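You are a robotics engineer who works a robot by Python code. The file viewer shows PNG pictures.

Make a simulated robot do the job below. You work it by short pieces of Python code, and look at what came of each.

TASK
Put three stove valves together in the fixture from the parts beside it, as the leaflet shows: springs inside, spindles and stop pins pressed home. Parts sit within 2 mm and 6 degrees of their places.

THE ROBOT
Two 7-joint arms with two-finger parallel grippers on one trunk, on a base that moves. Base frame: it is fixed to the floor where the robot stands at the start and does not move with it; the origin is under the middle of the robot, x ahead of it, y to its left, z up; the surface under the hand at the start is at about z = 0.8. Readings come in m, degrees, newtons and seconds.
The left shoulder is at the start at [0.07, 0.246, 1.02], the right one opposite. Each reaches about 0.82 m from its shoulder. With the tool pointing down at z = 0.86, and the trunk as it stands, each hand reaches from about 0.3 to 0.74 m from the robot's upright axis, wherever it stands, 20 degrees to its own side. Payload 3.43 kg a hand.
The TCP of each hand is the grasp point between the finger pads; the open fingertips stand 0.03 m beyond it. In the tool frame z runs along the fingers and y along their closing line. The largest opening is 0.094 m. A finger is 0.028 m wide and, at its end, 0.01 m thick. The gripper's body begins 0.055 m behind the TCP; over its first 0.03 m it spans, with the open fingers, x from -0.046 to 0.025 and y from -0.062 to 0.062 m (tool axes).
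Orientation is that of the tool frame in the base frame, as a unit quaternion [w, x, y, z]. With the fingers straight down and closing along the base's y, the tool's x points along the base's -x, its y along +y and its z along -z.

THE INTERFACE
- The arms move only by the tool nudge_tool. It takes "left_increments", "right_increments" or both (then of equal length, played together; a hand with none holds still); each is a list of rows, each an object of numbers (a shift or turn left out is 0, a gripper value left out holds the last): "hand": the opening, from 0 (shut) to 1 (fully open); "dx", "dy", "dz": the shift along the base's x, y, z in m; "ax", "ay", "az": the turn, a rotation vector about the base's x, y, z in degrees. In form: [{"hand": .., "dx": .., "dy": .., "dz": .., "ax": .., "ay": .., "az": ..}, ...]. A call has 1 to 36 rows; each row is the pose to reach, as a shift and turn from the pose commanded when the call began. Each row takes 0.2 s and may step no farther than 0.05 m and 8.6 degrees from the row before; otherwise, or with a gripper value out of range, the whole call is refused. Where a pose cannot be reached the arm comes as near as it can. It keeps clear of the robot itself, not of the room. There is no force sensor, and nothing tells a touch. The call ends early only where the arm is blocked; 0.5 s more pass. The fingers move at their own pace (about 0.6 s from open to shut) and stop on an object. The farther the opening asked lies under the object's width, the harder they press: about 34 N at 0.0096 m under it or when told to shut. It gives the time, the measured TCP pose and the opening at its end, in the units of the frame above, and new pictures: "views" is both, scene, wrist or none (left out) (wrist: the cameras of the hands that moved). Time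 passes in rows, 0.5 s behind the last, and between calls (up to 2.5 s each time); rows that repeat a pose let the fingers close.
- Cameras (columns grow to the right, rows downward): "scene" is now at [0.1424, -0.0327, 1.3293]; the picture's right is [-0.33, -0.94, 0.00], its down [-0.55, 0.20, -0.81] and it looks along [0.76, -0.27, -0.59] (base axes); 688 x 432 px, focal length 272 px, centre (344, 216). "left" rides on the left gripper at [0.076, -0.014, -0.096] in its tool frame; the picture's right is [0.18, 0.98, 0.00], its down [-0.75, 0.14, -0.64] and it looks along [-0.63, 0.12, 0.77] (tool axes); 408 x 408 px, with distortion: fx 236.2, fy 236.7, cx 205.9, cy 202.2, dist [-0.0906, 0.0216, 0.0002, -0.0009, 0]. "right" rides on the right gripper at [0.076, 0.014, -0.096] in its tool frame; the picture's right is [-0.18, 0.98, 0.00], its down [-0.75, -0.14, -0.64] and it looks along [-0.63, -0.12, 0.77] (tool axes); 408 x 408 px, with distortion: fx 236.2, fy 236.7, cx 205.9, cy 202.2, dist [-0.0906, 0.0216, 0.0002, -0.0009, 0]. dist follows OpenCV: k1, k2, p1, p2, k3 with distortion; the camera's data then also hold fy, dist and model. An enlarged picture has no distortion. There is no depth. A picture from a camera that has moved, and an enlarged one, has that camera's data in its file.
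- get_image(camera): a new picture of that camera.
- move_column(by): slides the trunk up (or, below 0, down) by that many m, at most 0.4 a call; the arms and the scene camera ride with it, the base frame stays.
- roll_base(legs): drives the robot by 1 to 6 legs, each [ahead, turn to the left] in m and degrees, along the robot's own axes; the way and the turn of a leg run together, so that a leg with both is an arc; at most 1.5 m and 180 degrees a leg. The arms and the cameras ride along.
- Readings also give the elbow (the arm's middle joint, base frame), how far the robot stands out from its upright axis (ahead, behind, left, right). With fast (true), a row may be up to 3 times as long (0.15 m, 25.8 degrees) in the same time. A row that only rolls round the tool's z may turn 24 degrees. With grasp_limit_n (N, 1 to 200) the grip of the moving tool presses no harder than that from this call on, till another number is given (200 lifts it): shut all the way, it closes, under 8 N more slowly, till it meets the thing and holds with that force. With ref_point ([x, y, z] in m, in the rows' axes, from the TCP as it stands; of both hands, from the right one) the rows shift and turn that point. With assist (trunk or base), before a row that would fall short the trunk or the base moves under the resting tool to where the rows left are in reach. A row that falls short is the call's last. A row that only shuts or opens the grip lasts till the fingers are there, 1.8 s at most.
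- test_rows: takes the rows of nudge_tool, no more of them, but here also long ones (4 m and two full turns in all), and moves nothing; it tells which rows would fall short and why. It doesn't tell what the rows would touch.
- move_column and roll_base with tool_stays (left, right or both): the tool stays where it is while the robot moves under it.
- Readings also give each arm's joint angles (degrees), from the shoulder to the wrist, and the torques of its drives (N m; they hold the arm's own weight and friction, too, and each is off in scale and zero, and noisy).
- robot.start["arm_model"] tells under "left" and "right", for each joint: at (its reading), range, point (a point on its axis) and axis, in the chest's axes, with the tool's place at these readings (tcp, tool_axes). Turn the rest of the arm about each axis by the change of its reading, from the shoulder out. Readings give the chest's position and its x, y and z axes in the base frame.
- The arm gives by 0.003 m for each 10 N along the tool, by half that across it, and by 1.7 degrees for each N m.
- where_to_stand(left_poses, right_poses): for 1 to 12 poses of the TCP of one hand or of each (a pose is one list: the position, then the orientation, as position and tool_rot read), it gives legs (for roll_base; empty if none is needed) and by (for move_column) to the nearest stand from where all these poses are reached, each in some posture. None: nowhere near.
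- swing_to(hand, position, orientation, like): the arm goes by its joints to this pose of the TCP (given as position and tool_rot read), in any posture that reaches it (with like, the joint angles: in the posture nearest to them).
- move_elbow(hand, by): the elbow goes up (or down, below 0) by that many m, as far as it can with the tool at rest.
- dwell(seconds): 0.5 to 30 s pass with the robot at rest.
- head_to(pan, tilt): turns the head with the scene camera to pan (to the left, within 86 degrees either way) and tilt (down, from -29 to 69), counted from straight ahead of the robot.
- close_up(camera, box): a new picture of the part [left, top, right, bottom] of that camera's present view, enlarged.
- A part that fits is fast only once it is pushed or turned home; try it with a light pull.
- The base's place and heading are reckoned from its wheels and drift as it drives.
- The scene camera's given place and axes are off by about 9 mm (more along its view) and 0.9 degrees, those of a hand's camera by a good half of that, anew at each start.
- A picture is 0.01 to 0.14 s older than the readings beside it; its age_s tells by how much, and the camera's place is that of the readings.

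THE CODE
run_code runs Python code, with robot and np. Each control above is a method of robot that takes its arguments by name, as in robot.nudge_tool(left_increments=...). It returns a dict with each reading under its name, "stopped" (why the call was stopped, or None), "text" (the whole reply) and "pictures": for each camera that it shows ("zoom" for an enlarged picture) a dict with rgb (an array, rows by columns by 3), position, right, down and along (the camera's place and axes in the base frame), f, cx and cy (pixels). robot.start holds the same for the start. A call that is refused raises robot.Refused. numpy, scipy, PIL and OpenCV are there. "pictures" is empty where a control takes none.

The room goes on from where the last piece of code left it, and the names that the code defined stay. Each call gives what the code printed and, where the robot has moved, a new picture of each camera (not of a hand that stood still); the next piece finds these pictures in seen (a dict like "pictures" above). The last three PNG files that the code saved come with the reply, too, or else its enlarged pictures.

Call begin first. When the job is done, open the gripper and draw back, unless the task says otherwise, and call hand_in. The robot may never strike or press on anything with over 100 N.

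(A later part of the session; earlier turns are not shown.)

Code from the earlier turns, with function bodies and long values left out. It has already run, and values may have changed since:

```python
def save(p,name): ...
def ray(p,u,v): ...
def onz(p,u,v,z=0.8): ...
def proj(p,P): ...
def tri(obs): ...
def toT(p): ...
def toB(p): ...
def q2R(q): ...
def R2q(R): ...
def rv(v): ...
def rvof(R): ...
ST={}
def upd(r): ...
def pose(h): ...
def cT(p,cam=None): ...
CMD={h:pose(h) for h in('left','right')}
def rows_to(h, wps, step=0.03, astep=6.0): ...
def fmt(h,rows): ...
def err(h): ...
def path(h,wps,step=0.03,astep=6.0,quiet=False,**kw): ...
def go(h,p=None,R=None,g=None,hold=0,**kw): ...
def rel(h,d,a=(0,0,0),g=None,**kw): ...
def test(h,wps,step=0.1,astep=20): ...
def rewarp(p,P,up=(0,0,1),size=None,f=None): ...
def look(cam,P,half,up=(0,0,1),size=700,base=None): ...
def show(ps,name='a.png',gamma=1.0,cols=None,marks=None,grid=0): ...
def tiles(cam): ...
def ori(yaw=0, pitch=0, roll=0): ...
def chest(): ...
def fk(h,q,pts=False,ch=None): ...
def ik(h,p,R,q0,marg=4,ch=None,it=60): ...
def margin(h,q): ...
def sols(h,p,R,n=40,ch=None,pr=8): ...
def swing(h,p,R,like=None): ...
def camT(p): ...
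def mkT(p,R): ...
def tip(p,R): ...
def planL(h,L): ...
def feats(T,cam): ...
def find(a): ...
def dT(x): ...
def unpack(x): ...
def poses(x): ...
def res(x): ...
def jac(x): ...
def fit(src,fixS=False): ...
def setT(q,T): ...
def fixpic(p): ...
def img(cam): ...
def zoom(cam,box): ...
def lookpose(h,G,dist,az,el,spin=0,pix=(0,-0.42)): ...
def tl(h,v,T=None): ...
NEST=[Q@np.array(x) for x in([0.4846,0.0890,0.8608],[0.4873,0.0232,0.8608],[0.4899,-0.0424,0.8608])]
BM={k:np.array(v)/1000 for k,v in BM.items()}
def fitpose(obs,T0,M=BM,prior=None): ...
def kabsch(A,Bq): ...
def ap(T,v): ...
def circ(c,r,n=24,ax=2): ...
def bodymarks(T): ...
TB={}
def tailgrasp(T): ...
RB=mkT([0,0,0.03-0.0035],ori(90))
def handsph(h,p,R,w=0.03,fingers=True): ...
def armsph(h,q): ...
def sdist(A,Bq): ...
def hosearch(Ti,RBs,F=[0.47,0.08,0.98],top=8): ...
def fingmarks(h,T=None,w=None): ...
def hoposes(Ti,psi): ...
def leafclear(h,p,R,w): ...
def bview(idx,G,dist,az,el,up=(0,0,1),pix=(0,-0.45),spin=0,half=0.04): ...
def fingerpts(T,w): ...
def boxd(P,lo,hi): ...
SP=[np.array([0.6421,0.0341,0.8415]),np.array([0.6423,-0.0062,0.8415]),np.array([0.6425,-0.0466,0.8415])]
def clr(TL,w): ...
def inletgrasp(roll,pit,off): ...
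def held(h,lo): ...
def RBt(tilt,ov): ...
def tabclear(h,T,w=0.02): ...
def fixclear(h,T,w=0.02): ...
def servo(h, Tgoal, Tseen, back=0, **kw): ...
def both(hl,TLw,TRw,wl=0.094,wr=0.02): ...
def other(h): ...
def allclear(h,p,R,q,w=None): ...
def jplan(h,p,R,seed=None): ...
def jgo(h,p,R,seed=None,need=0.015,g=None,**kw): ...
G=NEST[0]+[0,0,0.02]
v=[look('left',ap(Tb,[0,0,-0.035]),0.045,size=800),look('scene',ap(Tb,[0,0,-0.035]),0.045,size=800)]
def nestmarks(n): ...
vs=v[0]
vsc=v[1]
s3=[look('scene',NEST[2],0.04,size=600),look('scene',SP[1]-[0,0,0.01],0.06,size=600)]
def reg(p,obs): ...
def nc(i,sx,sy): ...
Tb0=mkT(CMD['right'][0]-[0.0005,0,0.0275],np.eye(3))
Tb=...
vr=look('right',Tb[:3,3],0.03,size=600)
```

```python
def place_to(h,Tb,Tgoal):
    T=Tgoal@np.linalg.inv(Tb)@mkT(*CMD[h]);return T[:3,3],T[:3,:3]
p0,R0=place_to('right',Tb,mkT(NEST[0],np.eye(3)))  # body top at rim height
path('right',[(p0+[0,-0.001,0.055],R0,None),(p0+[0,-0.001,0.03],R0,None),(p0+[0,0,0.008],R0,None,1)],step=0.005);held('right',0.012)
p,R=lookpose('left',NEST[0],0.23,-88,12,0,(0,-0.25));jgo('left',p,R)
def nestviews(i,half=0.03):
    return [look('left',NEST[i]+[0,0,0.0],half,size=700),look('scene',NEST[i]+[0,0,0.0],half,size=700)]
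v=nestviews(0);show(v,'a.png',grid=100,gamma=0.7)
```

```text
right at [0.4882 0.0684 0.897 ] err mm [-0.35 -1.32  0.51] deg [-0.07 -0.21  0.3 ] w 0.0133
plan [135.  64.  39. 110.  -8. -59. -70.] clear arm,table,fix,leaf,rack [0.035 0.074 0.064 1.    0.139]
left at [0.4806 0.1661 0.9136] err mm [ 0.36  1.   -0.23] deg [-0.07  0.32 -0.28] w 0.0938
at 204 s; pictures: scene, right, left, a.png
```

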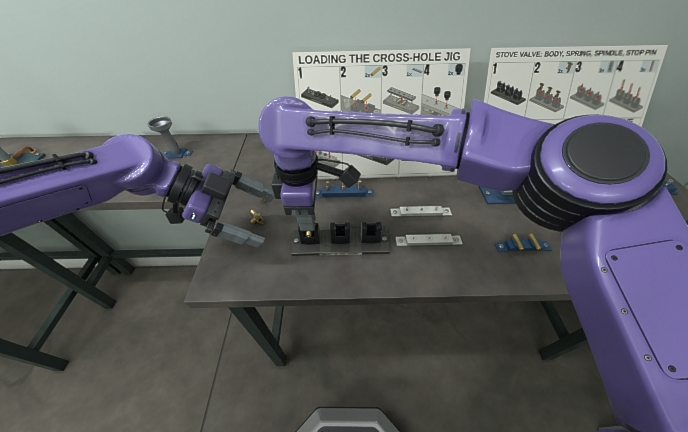

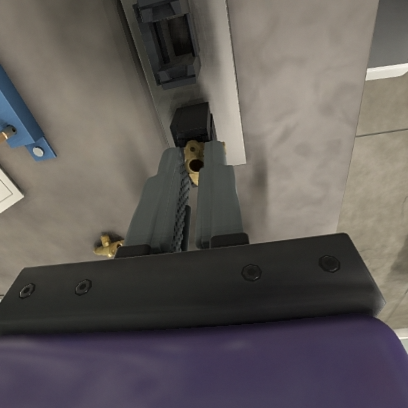

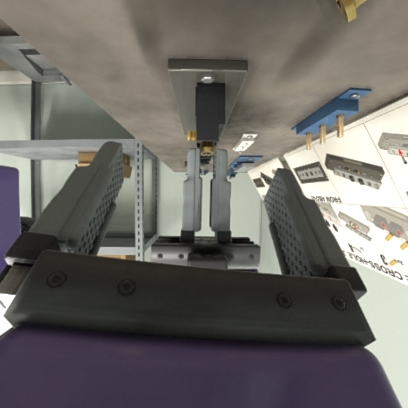

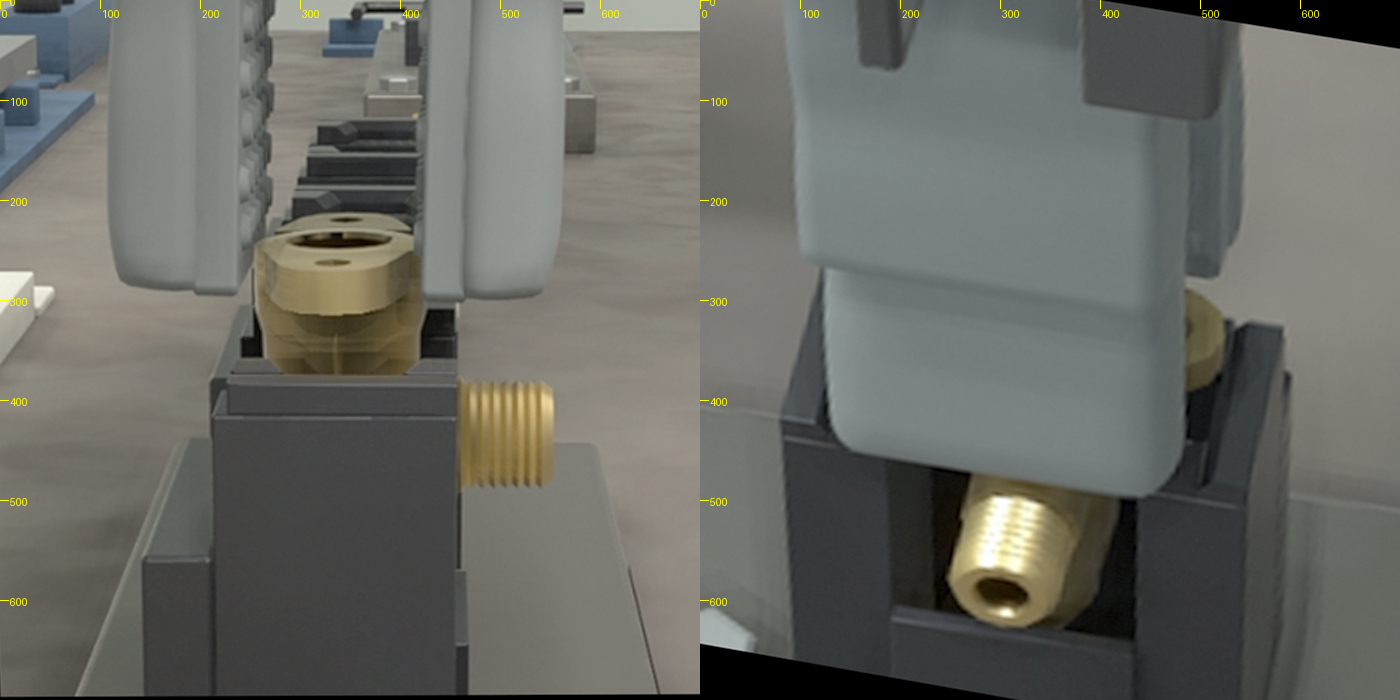

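```python
p1=p0+[-0.0006,0.0004,0];R1=rv([0,0,1])@R0
path('right',[(p1+[0,0,0.008],R1,None),(p1+[0,0,0.0028],R1,None,1)],step=0.002)
v=nestviews(0)
go('right',g=0.22,hold=3)
rel('right',[0,0,0.03],step=0.01)
v2=nestviews(0)
show(v+v2,'a.png',grid=100,gamma=0.7,cols=2)
```

```text
right at [0.4875 0.0684 0.8925] err mm [-0.39 -1.74  1.21] deg [-0.13 -0.05 -0.44] w 0.0133
right at [0.4877 0.0685 0.8923] err mm [-0.24 -1.61  1.01] deg [-0.03 -0.1   0.18] w 0.0203
right at [0.4874 0.0704 0.9206] err mm [-0.52  0.26 -0.69] deg [-0.03 -0.1   0.18] w 0.0203
at 208 s; pictures: scene, right, a.png
```

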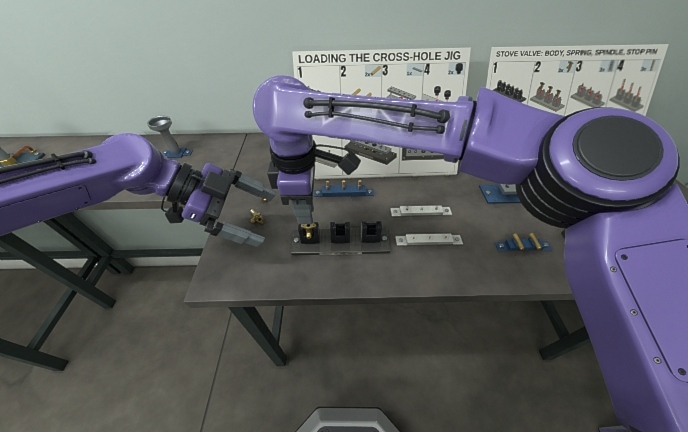

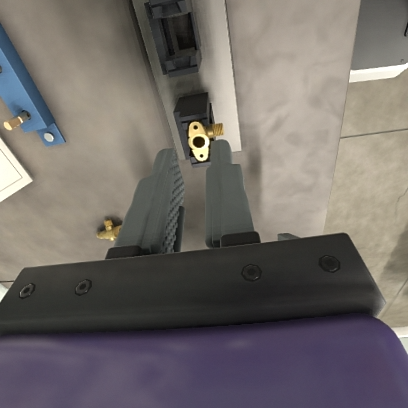

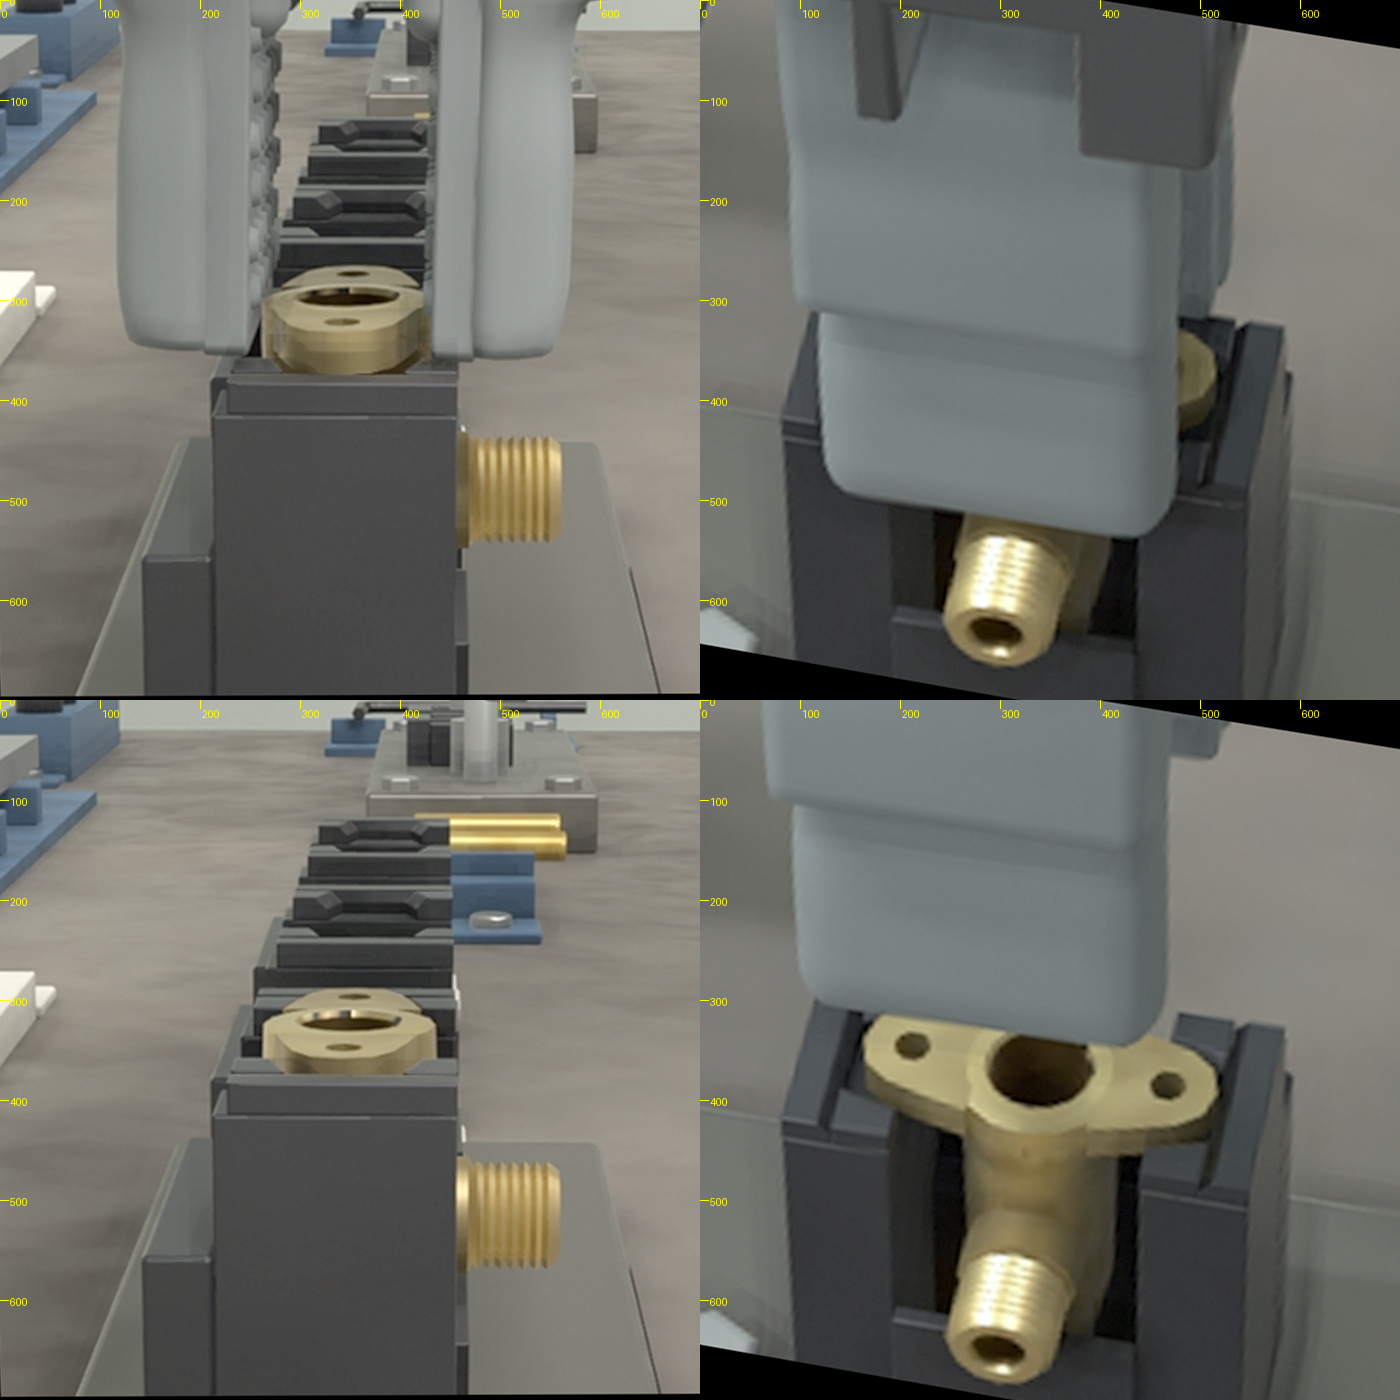

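```python
go('right',[0.47,-0.12,1.0],g=0.24)
def ibgrasp(T,roll=14,w=0.032):
    xb=T[:3,0];hz=np.array([xb[0],xb[1],0]);hz/=np.linalg.norm(hz)
    y=hz*np.cos(np.radians(roll))+np.array([0,0,1])*np.sin(np.radians(roll))*np.sign(xb[2])
    x=np.cross(hz,[0,0,1]);x*=-np.sign(x@T[:3,2])
    z=np.cross(x,y)
    if z[2]>0:y=-y;z=-z
    R=np.array([x,y,z]).T
    c=(ap(T,BM['inl'])+ap(T,BM['boss']))/2
    p=c+0.004*x-0.03*z
    P=fingerpts(mkT(p,R),w+0.0018);p=p+z*(P[:,2].min()-0.8005)/(-z[2])
    return p,R
for i in(1,2):
    p,R=ibgrasp(TB[i],12 if i==2 else 12);Ti=np.linalg.inv(mkT(p,R))@TB[i];print(p,Ti,ap(Ti,BM['inl']),ap(Ti,BM['boss']),ap(Ti,BM['noz']),sep='\n')
    print(ik('left',p,R,[105,40,70,85,-45,-98,-75]))
pg,Rg=ibgrasp(TB[1],12)
P=fingerpts(mkT(pg,Rg),0.034);print('to body 2',min(np.linalg.norm(P-ap(TB[2],k),axis=1).min() for k in([0,.0155,0],[0,-.0155,0],[0,0,0],[.008,0,0],[-.008,0,0])))
jgo('left',pg-0.09*Rg[:,2],Rg,seed=[105,40,70,85,-45,-98,-75],g=0.34)
go('left',pg-0.025*Rg[:,2],step=0.015,hold=1)
v=[look('left',ap(TB[1],[0,0,-.022]),0.035,size=700)]
show(v,'a.png',marks=bodymarks(TB[1])+fingmarks('left',(pg,Rg)),grid=100)
```

```text
right at [ 0.4706 -0.1215  1.0004] err mm [ 0.55 -1.5   0.4 ] deg [0.28 0.01 0.18] w 0.0227
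[0.557  0.2089 0.8354]
[[-0.      0.2847 -0.9586 -0.0218]
 [ 0.9907 -0.1303 -0.0387  0.0036]
 [-0.136  -0.9497 -0.2821  0.0213]
 [ 0.      0.      0.      1.    ]]
[-0.0057 -0.0135  0.0285]
[-0.0023  0.0135  0.0258]
[0.0248 0.0048 0.0298]
(array([105.2162,  52.972 ,  71.0164,  98.1389, -57.075 , -83.1807, -70.3447]), True)
[0.6403 0.1866 0.8354]
[[ 0.     -0.1295 -0.9916 -0.0224]
 [-0.9667 -0.2538  0.0331 -0.0036]
 [-0.2559  0.9586 -0.1252  0.0221]
 [ 0.      0.      0.      1.    ]]
[-0.0057  0.0131  0.0288]
[-0.0023 -0.0131  0.0223]
[ 0.0236 -0.0065  0.0329]
(array([  99.579 ,   20.7836,   70.9208,   55.9557,  -46.3781, -110.6422,  -98.937 ]), True)
to body 2 0.026621732827171424
plan [115.  56.  72.  99. -46. -95. -67.] clear arm,table,fix,leaf,rack [0.23  0.063 0.061 1.    0.136]
left at [0.5439 0.2237 0.9231] err mm [-0.76  0.72 -0.37] deg [-0.08  0.19  0.  ] w 0.0478
left at [0.5543 0.2136 0.8592] err mm [ 0.74  0.83 -0.69] deg [ 0.02  0.25 -0.22] w 0.0335
at 215 s; pictures: scene, right, left, a.png
```

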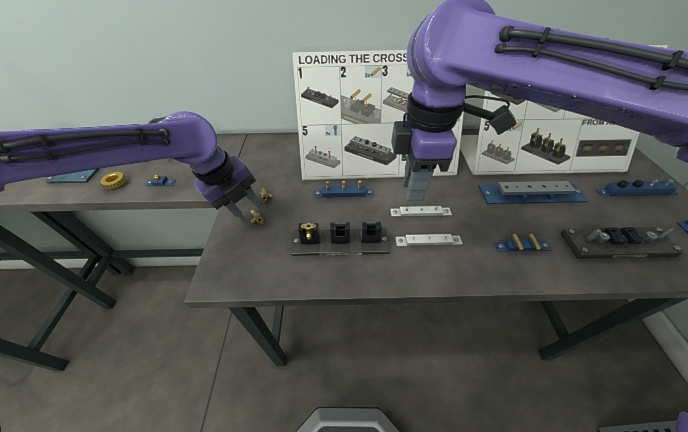

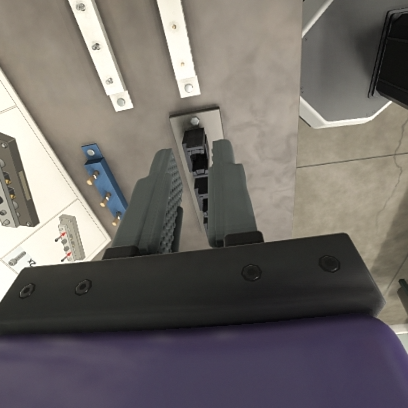

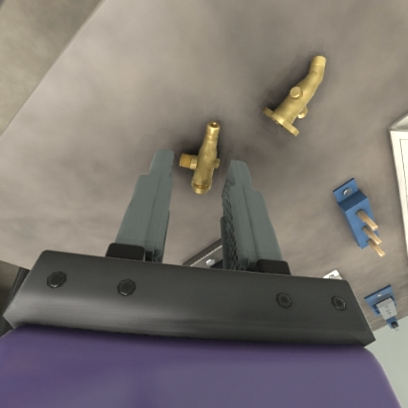

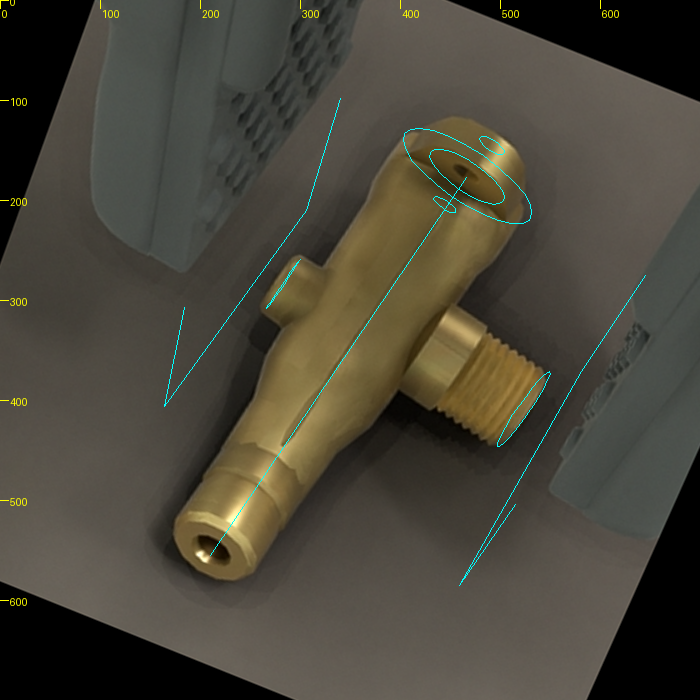

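```python
pg=pg+0.0025*Rg[:,0]
go('left',pg,step=0.006,hold=1)
go('left',g=0,hold=6,grasp_limit_n=12)
rel('left',[0,0,0.012],step=0.004)
c=tl('left',[0.0,0,0.026],CMD['left'])
v=[look('left',c,0.035,size=700)]
upd(robot.dwell(seconds=4));print(ST['left_width'])
v.append(look('left',c,0.035,size=700))
Ti=np.linalg.inv(mkT(pg,Rg))@TB[1]
show(v,'a.png',grid=100,marks=bodymarks(mkT(*v[1]['tool'])@Ti))
```

```text
left at [0.559  0.2109 0.8342] err mm [ 0.12  0.38 -1.24] deg [-0.01 -0.08 -0.2 ] w 0.0366
left at [0.5594 0.2107 0.8339] err mm [ 0.53  0.2  -1.54] deg [-0.07  0.18 -0.11] w 0.0272
left at [0.5593 0.2105 0.8473] err mm [ 0.36 -0.07 -0.14] deg [-0.07  0.18 -0.11] w 0.0272
0.0272
at 224 s; pictures: scene, left, a.png
```

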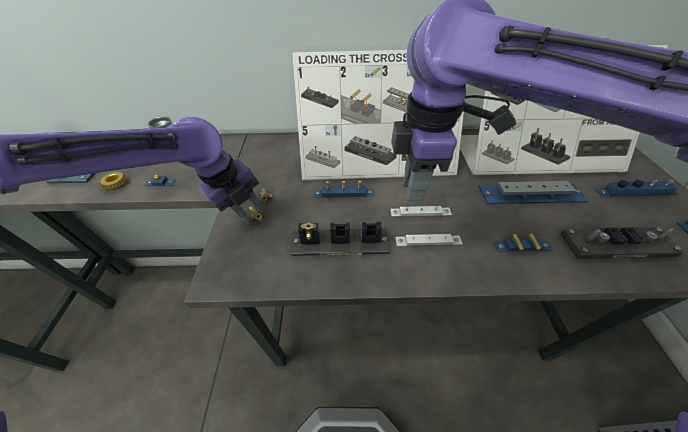

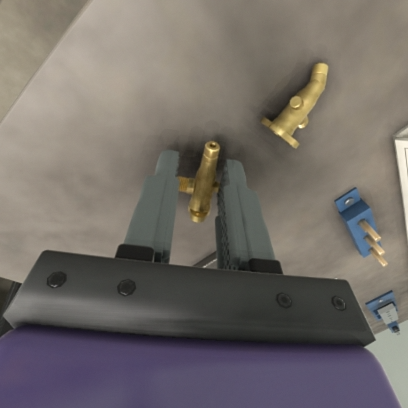

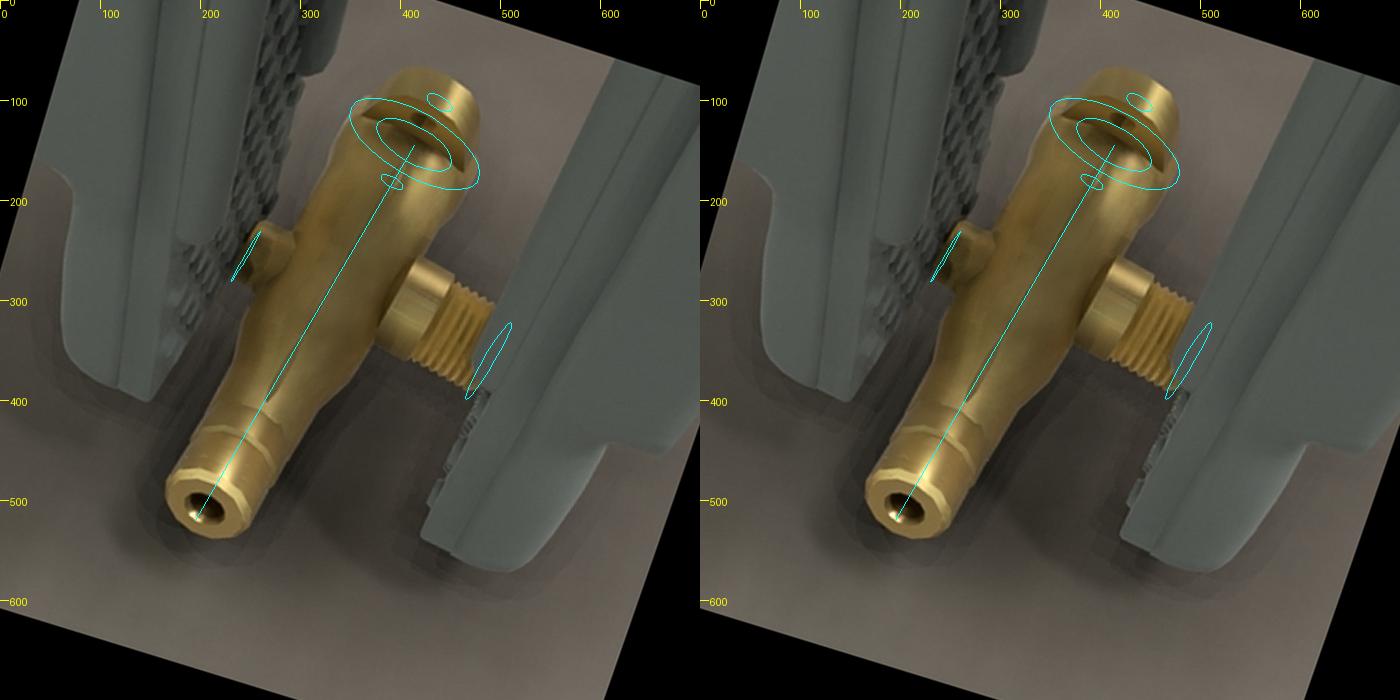

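```python
F=np.array([0.47,0.16,0.875])
o=hosearch(Ti,{90:RB},F=F,top=5)
def handover_setup(Ti,psi,tx=20,ty=-20,wl=0.026):
    Tb=mkT(F,rv([tx,ty,0])@rv([0,0,psi]));TL=Tb@np.linalg.inv(Ti);TRr=Tb@RBt(0,0.0038)
    print('clear',tabclear('left',TL),tabclear('right',TRr),fixclear('left',TL),fixclear('right',TRr))
    assert min(tabclear('left',TL),tabclear('right',TRr))>0.815
    rel('left',[0,0,0.06],step=0.015);held('left',wl)
    w,c=jplan('left',TL[:3,3]+[0,0,0.05],TL[:3,:3]);assert c>0.012
    path('left',w,step=0.015,astep=4);held('left',wl)
    go('left',TL[:3,3],step=0.015,hold=1);held('left',wl)
    return Tb,TL,TRr
Tb,TL,TRr=handover_setup(Ti,0)
```

```text
32 90 0 35 0 0.04 0.873 [107.  67.  70. 106. -24. -82. -39.] [105.   9.  79.  86. -46. -58.  -7.]
31 90 -20 35 -20 0.04 0.887 [105.  59.  74.  98. -21. -96. -52.] [116.   9.  70. 101. -80. -41.  38.]
30 90 0 35 -20 0.04 0.874 [108.  73.  71. 114. -38. -71. -52.] [116.   9.  70. 101. -80. -41.  18.]
22 90 0 20 -20 0.04 0.829 [ 98.  76.  76. 110. -24. -66. -71.] [120.  -1.  70.  92. -64. -58.  16.]
22 90 -20 20 -20 0.04 0.845 [ 97.  62.  78.  95. -13. -93. -67.] [120.  -1.  70.  92. -64. -58.  36.]
clear 0.829 0.861 0.067 0.055
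left at [0.5592 0.212  0.9062] err mm [ 0.35  1.5  -1.24] deg [ 0.   0.1 -0.1] w 0.0272
plan [136.  70.  40. 111. -10. -65. -76.] clear arm,table,fix,leaf,rack [0.253 0.063 0.082 1.    0.163]
left at [0.4737 0.1928 0.9185] err mm [ 0.26  0.99 -0.44] deg [ 0.13 -0.06 -0.2 ] w 0.0273
left at [0.4739 0.1927 0.8691] err mm [0.46 0.9  0.16] deg [-0.22 -0.16 -0.24] w 0.0273
at 230 s; pictures: scene, left
```

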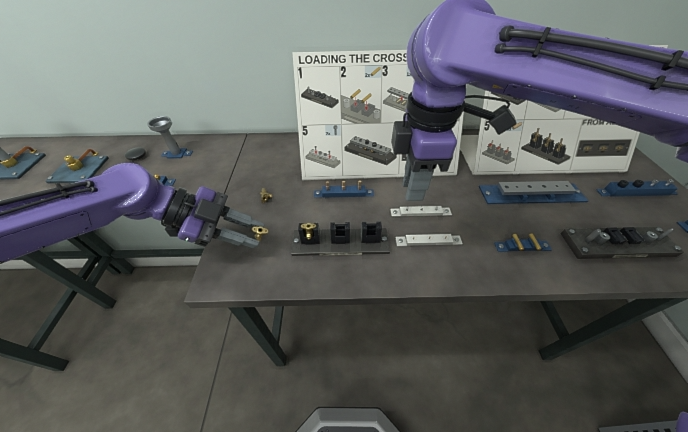

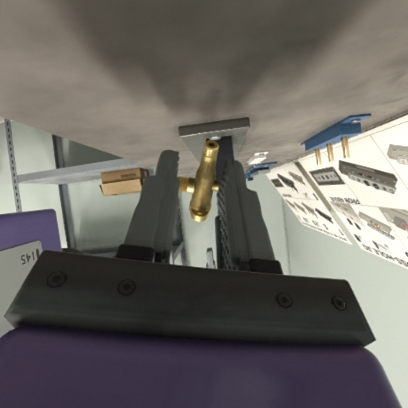

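```python
jgo('right',TRr[:3,3]-0.06*TRr[:3,2],TRr[:3,:3],g=0.24)
go('right',TRr[:3,3]-0.016*TRr[:3,2],step=0.015,hold=1)
v=[look('right',F+[0,0,-0.005],0.03,size=700),look('left',ap(Tb,[0,0,-0.02]),0.035,size=700)]
show(v,'a.png',marks=bodymarks(Tb),grid=100)
```

```text
plan [116.   7.  82.  97. -64. -73.  22.] clear arm,table,fix,leaf,rack [0.053 0.114 0.066 0.237 0.161]
right at [0.4415 0.131  0.9501] err mm [ 0.38 -0.15 -0.81] deg [ 0.08 -0.01  0.06] w 0.0227
right at [0.455  0.1452 0.9114] err mm [-0.88 -0.65 -0.76] deg [ 0.08 -0.01  0.06] w 0.0227
at 234 s; pictures: scene, right, a.png
```

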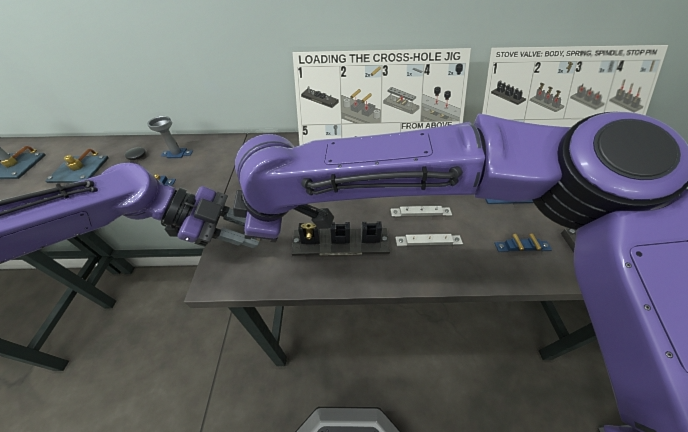

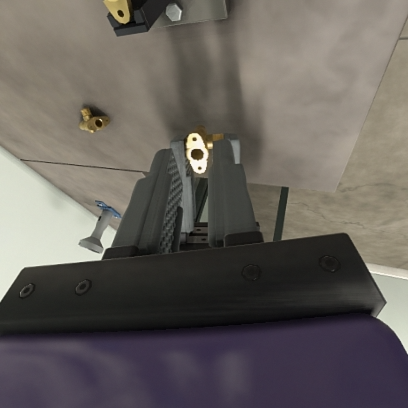

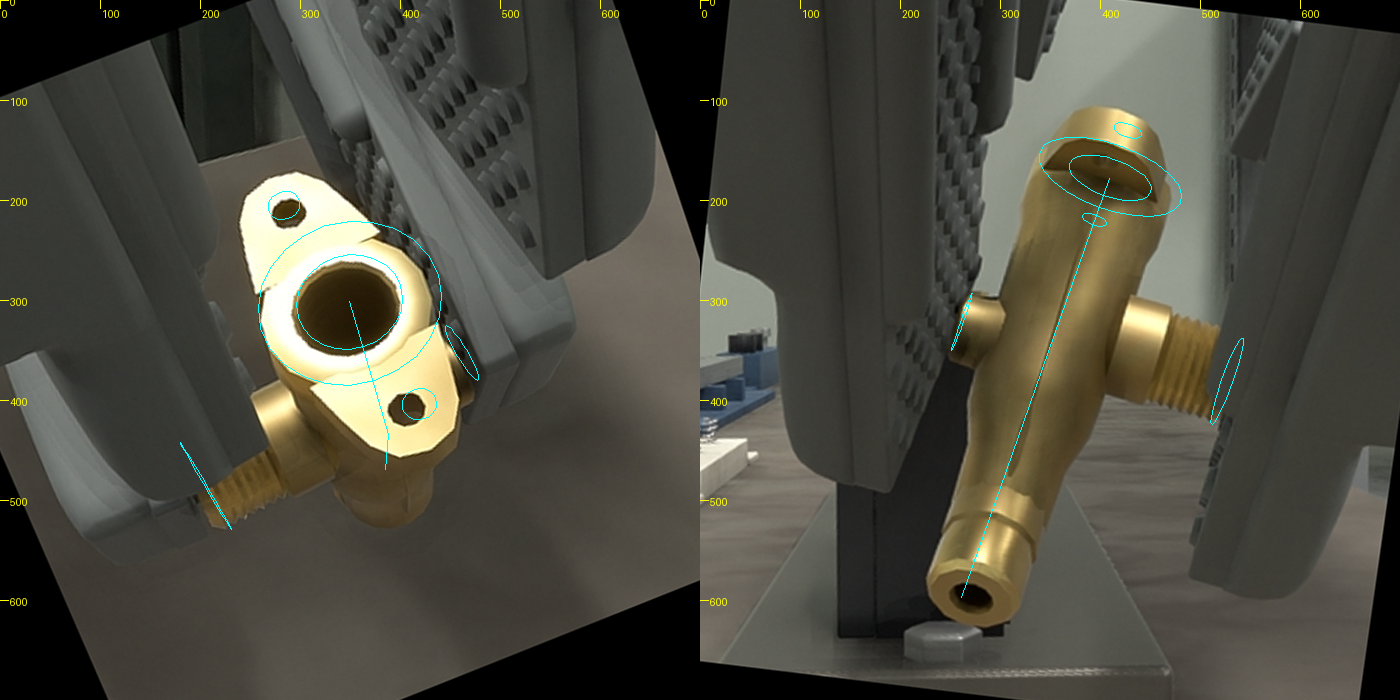

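```python
obs=[(v[0],'bore',346,310),(v[0],'hp',289,213),(v[0],'hm',407,409),(v[1],'noz',273,596),(v[1],'boss',262,329),(v[1],[0,.0155,-.002],418,122)]
Tb2=fitpose(obs,Tb,prior=[0,0,0,2,2,2]);D=np.linalg.inv(Tb)@Tb2;print(D[:3,3]*1000,rvof(D[:3,:3]))
def take(Tb2,Tseen,lopen):
    Tg=Tb2@RBt(0,0.0038);p,R=servo('right',Tg,Tseen)
    P=ap(np.linalg.inv(mkT(*CMD['left'])),fingerpts(Tg,0.024));m=(P[:,2]<0.03)&(np.abs(P[:,1])>0.013);print('finger gap',np.abs(P[m,0]).min()-0.0145)
    path('right',[(p-0.01*R[:,2],R,None),(p,R,None,1)],step=0.004)
    a=look('left',Tb2[:3,3],0.03,size=600)
    go('right',g=0,hold=6,grasp_limit_n=12)
    b=look('left',Tb2[:3,3],0.03,size=600)
    assert 0.012<ST['right_width']<0.016
    go('left',g=lopen,hold=3)
    upd(robot.dwell(seconds=1));print(ST['right_width'])
    c=look('left',Tb2[:3,3],0.03,size=600)
    show([a,b,c],'a.png',grid=100)
take(Tb2,mkT(*v[0]['tool']),0.38)
```

```text
rms mm 0.3
[-0.3175 -0.3128 -0.0546] [ 1.197   0.9974 -4.1126]
finger gap 0.0022925139595586074
right at [0.4618 0.15   0.8974] err mm [ 0.01 -0.64 -0.67] deg [ 0.34  0.2  -0.1 ] w 0.0227
right at [0.4618 0.1501 0.8971] err mm [ 0.03 -0.5  -0.97] deg [ 0.3   0.14 -0.27] w 0.0131
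left at [0.4722 0.1932 0.8688] err mm [-1.27  1.39 -0.14] deg [-0.23 -0.08  0.28] w 0.0361
0.0131
at 240 s; pictures: scene, right, left, a.png
```

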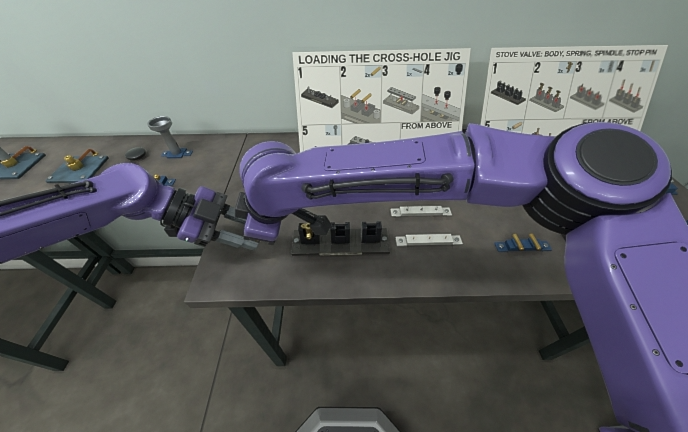

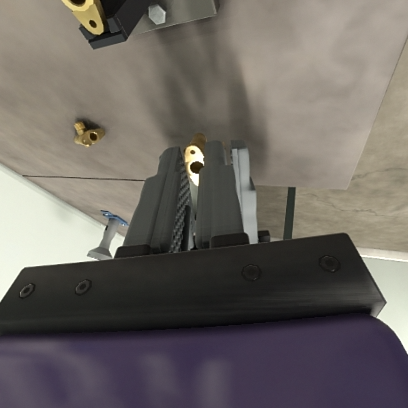

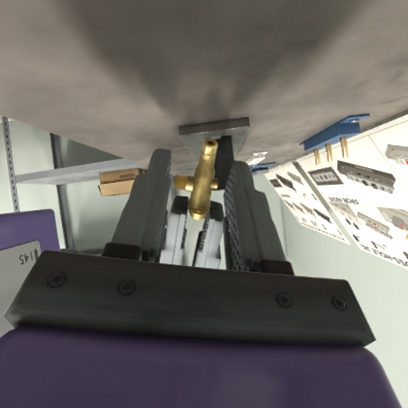

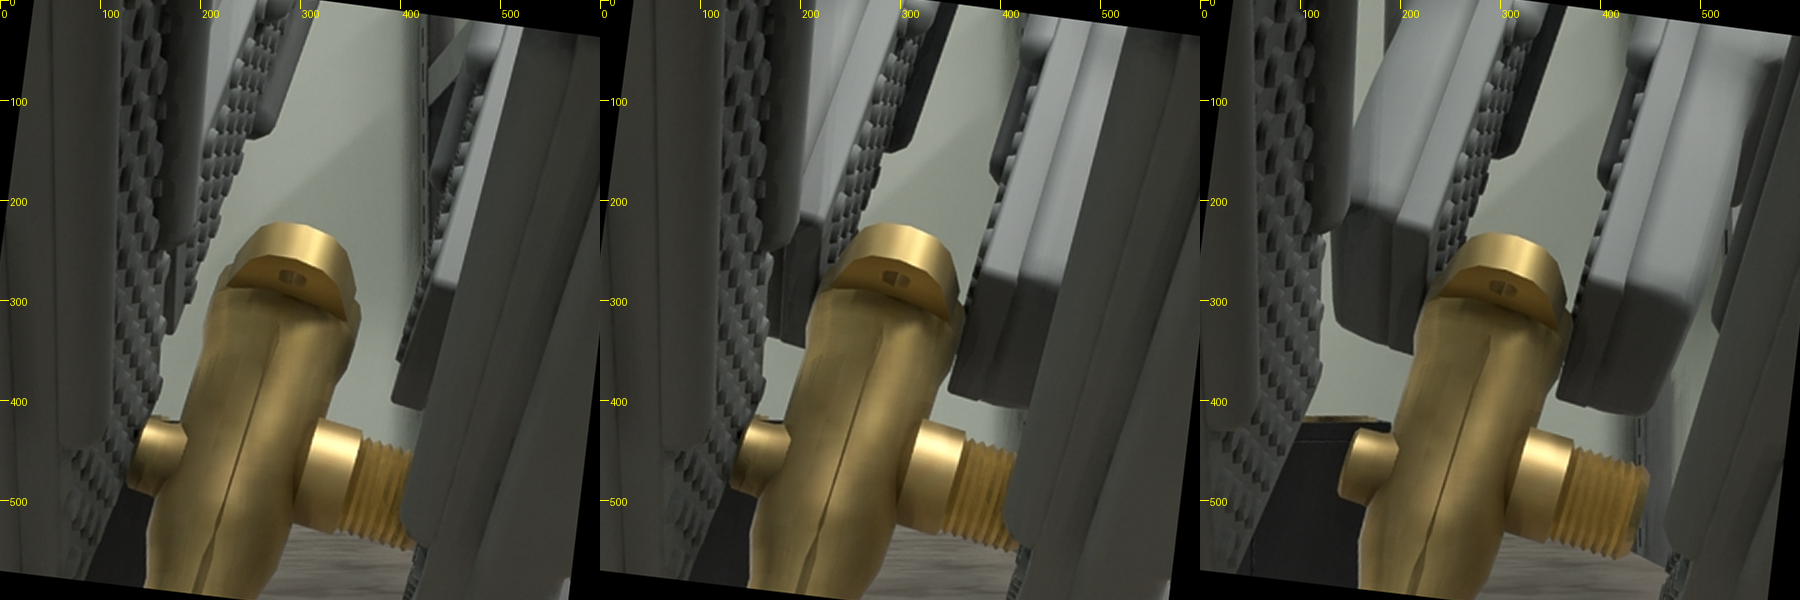

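```python
def to_nest(i,yaw=90):
    go('left',tl('left',[0,0,-0.035],CMD['left']),step=0.008);held('right',0.012)
    go('left',tl('left',[0,0,-0.05],CMD['left'])+[0,0.02,0.03],g=1);held('right',0.012)
    rel('right',[0,0,0.08],step=0.015);held('right',0.012)
    jgo('right',NEST[i]+[0,0,0.09],ori(yaw),seed=[110,14,75,85,-35,-100,10],step=0.015,astep=4);held('right',0.012)
    return over_nest(i)
def over_nest(i):
    p,R=lookpose('left',NEST[i]+[0,0,0.02],0.25,-88,12,0,(0,-0.25));jgo('left',p,R,seed=[120,60,60,105,-10,-60,-55])
    Tb0=mkT(CMD['right'][0]-[0.0005,0,0.027],np.eye(3))
    v=[look('left',ap(Tb0,[0,0,-0.033]),0.045,size=800),look('scene',ap(Tb0,[0,0,-0.035]),0.045,size=800)]
    show(v,'a.png',marks=bodymarks(Tb0)+nestmarks(NEST[i]),grid=100,gamma=0.7)
    return v,Tb0
v,Tb0=to_nest(1)
```

```text
left at [0.4727 0.2195 0.8903] err mm [ 0.03  0.01 -0.06] deg [-0.28 -0.12  0.42] w 0.0361
left at [0.4705 0.2793 0.9518] err mm [-1.01  0.33  0.83] deg [-0.07 -0.26  0.05] w 0.094
right at [0.4613 0.1497 0.9775] err mm [-0.51 -0.95 -0.57] deg [ 0.34  0.2  -0.1 ] w 0.0131
plan [ 116.   12.   78.   82.  -31. -106.    9.] clear arm,table,fix,leaf,rack [0.146 0.119 0.055 0.223 0.146]
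right at [0.4859 0.0043 0.9491] err mm [-1.98  0.7  -1.7 ] deg [ 0.06 -0.15  0.2 ] w 0.0131
plan [122.  63.  58. 111. -17. -58. -57.] clear arm,table,fix,leaf,rack [0.069 0.098 0.06  0.191 0.128]
left at [0.4787 0.1187 0.9389] err mm [-0.92 -0.15  0.92] deg [-0.03 -0.   -0.  ] w 0.094
at 249 s; pictures: scene, right, left, a.png
```

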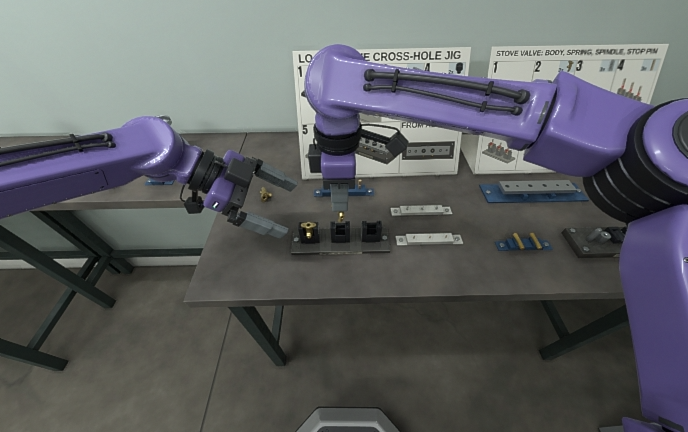

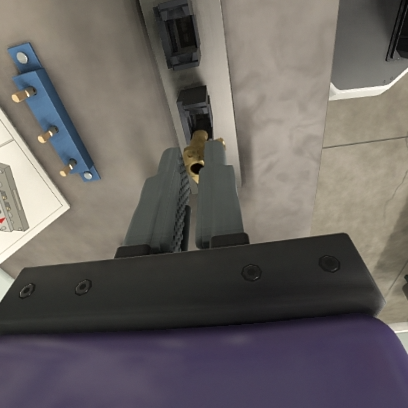

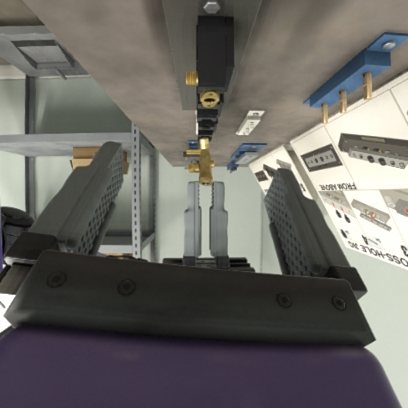

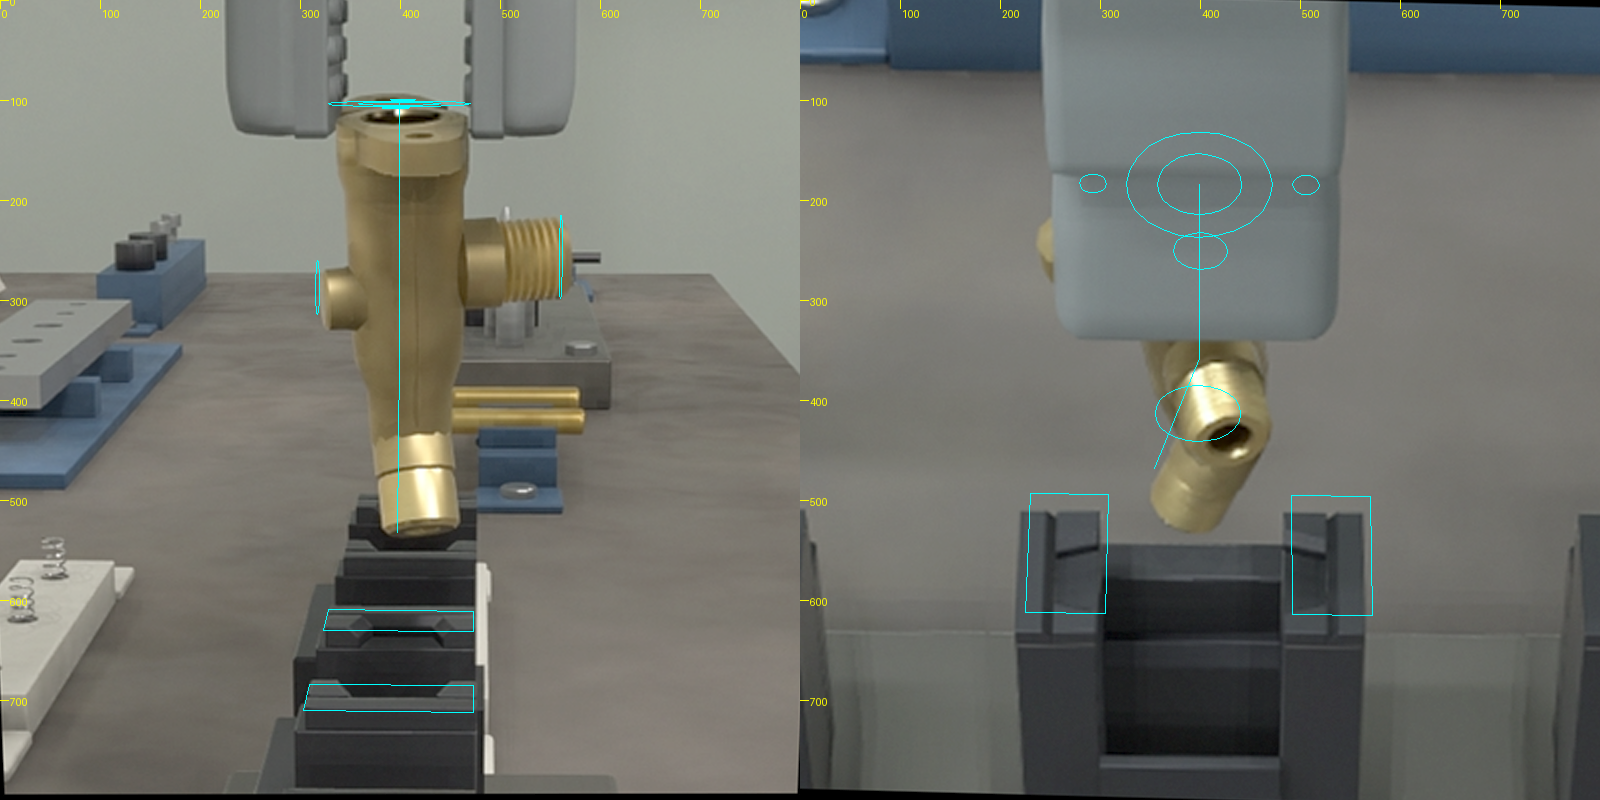

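```python
vs,vsc=v
reg(vsc,[(nc(1,-1,1),(216,630)),(nc(1,1,1),(222,512)),(nc(1,-1,-1),(564,635)),(nc(1,1,-1),(562,514))])
reg(vs,[(nc(1,1,1),(306,706)),(nc(1,-1,1),(476,708))])
Tb=fitpose([(vsc,'inl',429,436),(vsc,'noz',386,505),(vsc,[0,.0155,-.001],238,243),(vs,'bore',401,114),(vs,'hp',420,135),(vs,'inl',568,261),(vs,'boss',326,300),(vs,'noz',421,526)],Tb0)
print((Tb[:3,3]-NEST[1])*1000,rvof(Tb[:3,:3]))
p0,R0=place_to('right',Tb,mkT(NEST[1],np.eye(3)))
P=fingerpts(mkT(p0,R0),0.015)-NEST[1];m=(np.abs(P[:,0])<0.0095)&(np.abs(P[:,1])>0.0105);print('finger low over rim',P[m,2].min())
go('right',p0+[0,-0.001,0.06],R0,step=0.005,astep=3,hold=1)
Tb0=mkT(NEST[1]+[0,-0.001,0.06],np.eye(3))
v=[look('left',ap(Tb0,[0,0,-0.033]),0.045,size=800),look('scene',ap(Tb0,[0,0,-0.035]),0.045,size=800)]
show(v,'a.png',marks=bodymarks(Tb0)+nestmarks(NEST[1]),grid=100,gamma=0.7)
```

```text
reg [-8.6 18.2] 1.4
reg [ 2.7 -4.1] 0.1
rms mm 0.39
[-0.6654  1.1375 61.5719] [-6.9539  1.562   9.587 ]
finger low over rim -0.0035953070844938484
right at [ 0.4876 -0.0025  0.949 ] err mm [ 0.33 -0.52  0.12] deg [-0.09 -0.23  0.2 ] w 0.0131
at 250 s; pictures: scene, right, a.png
```

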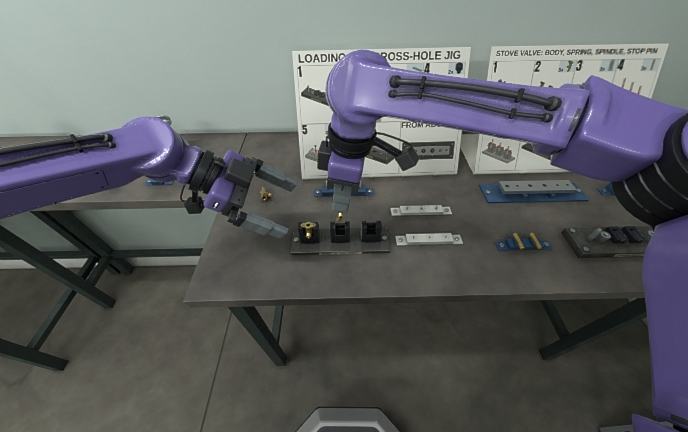

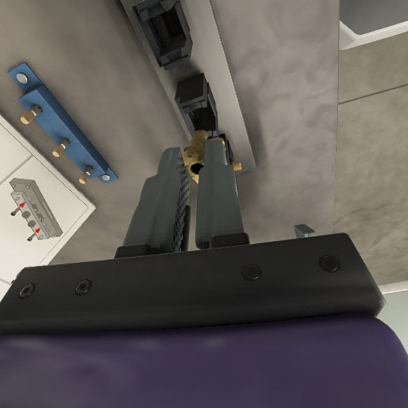

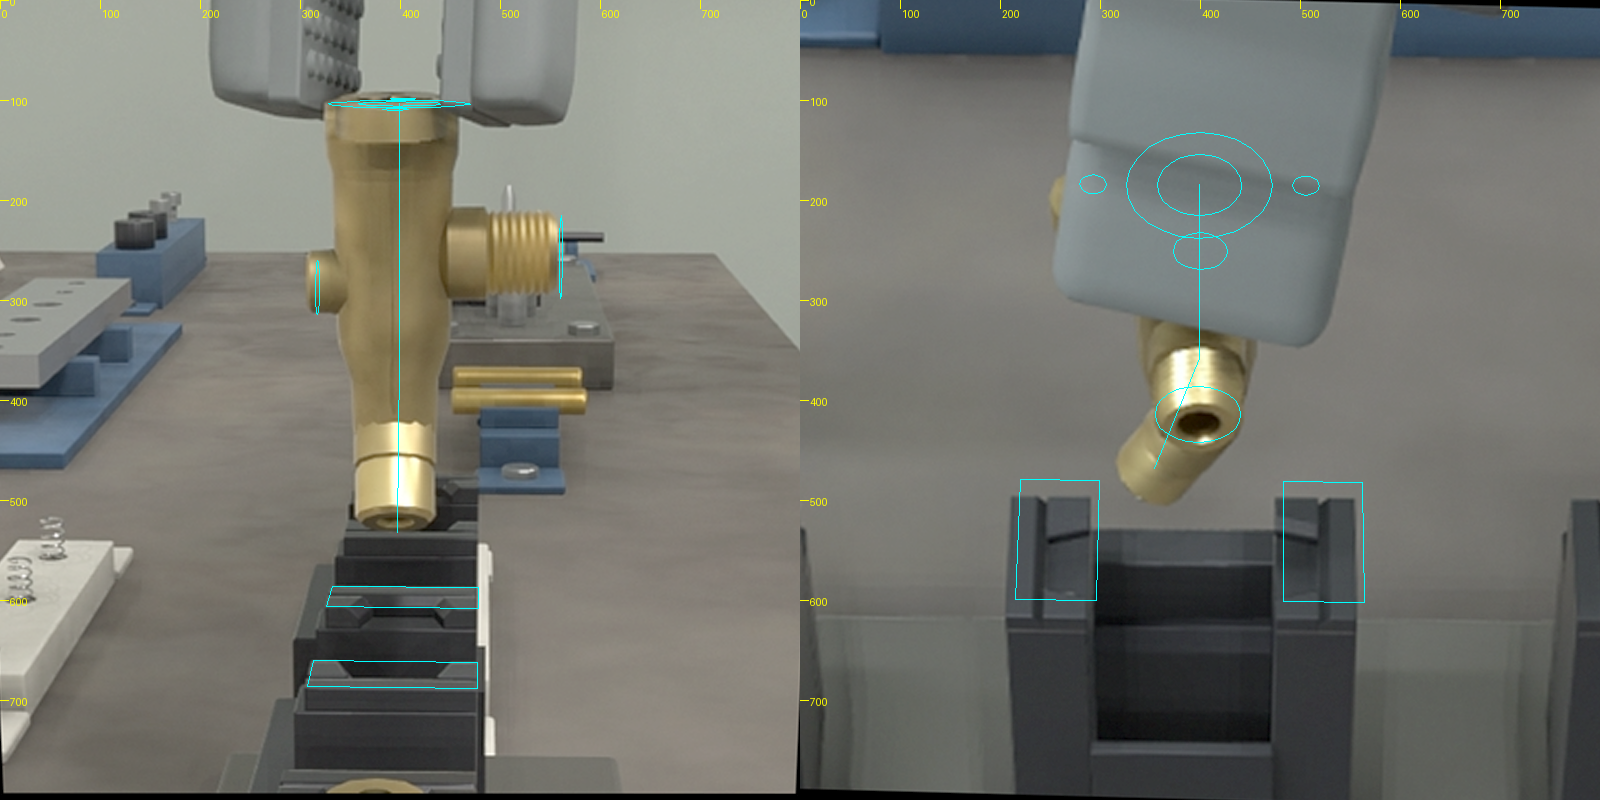

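```python
p0=p0+[-0.001,0,0]
path('right',[(p0+[0,-0.001,0.055],R0,None),(p0+[0,-0.001,0.03],R0,None),(p0+[0,0,0.008],R0,None,1)],step=0.005);held('right',0.012)
v=nestviews(1);show(v,'a.png',grid=100,gamma=0.7)
```

```text
right at [ 0.4858 -0.0022  0.8965] err mm [-0.49 -1.23 -0.38] deg [-0.13 -0.08  0.2 ] w 0.0131
at 253 s; pictures: scene, right, a.png
```

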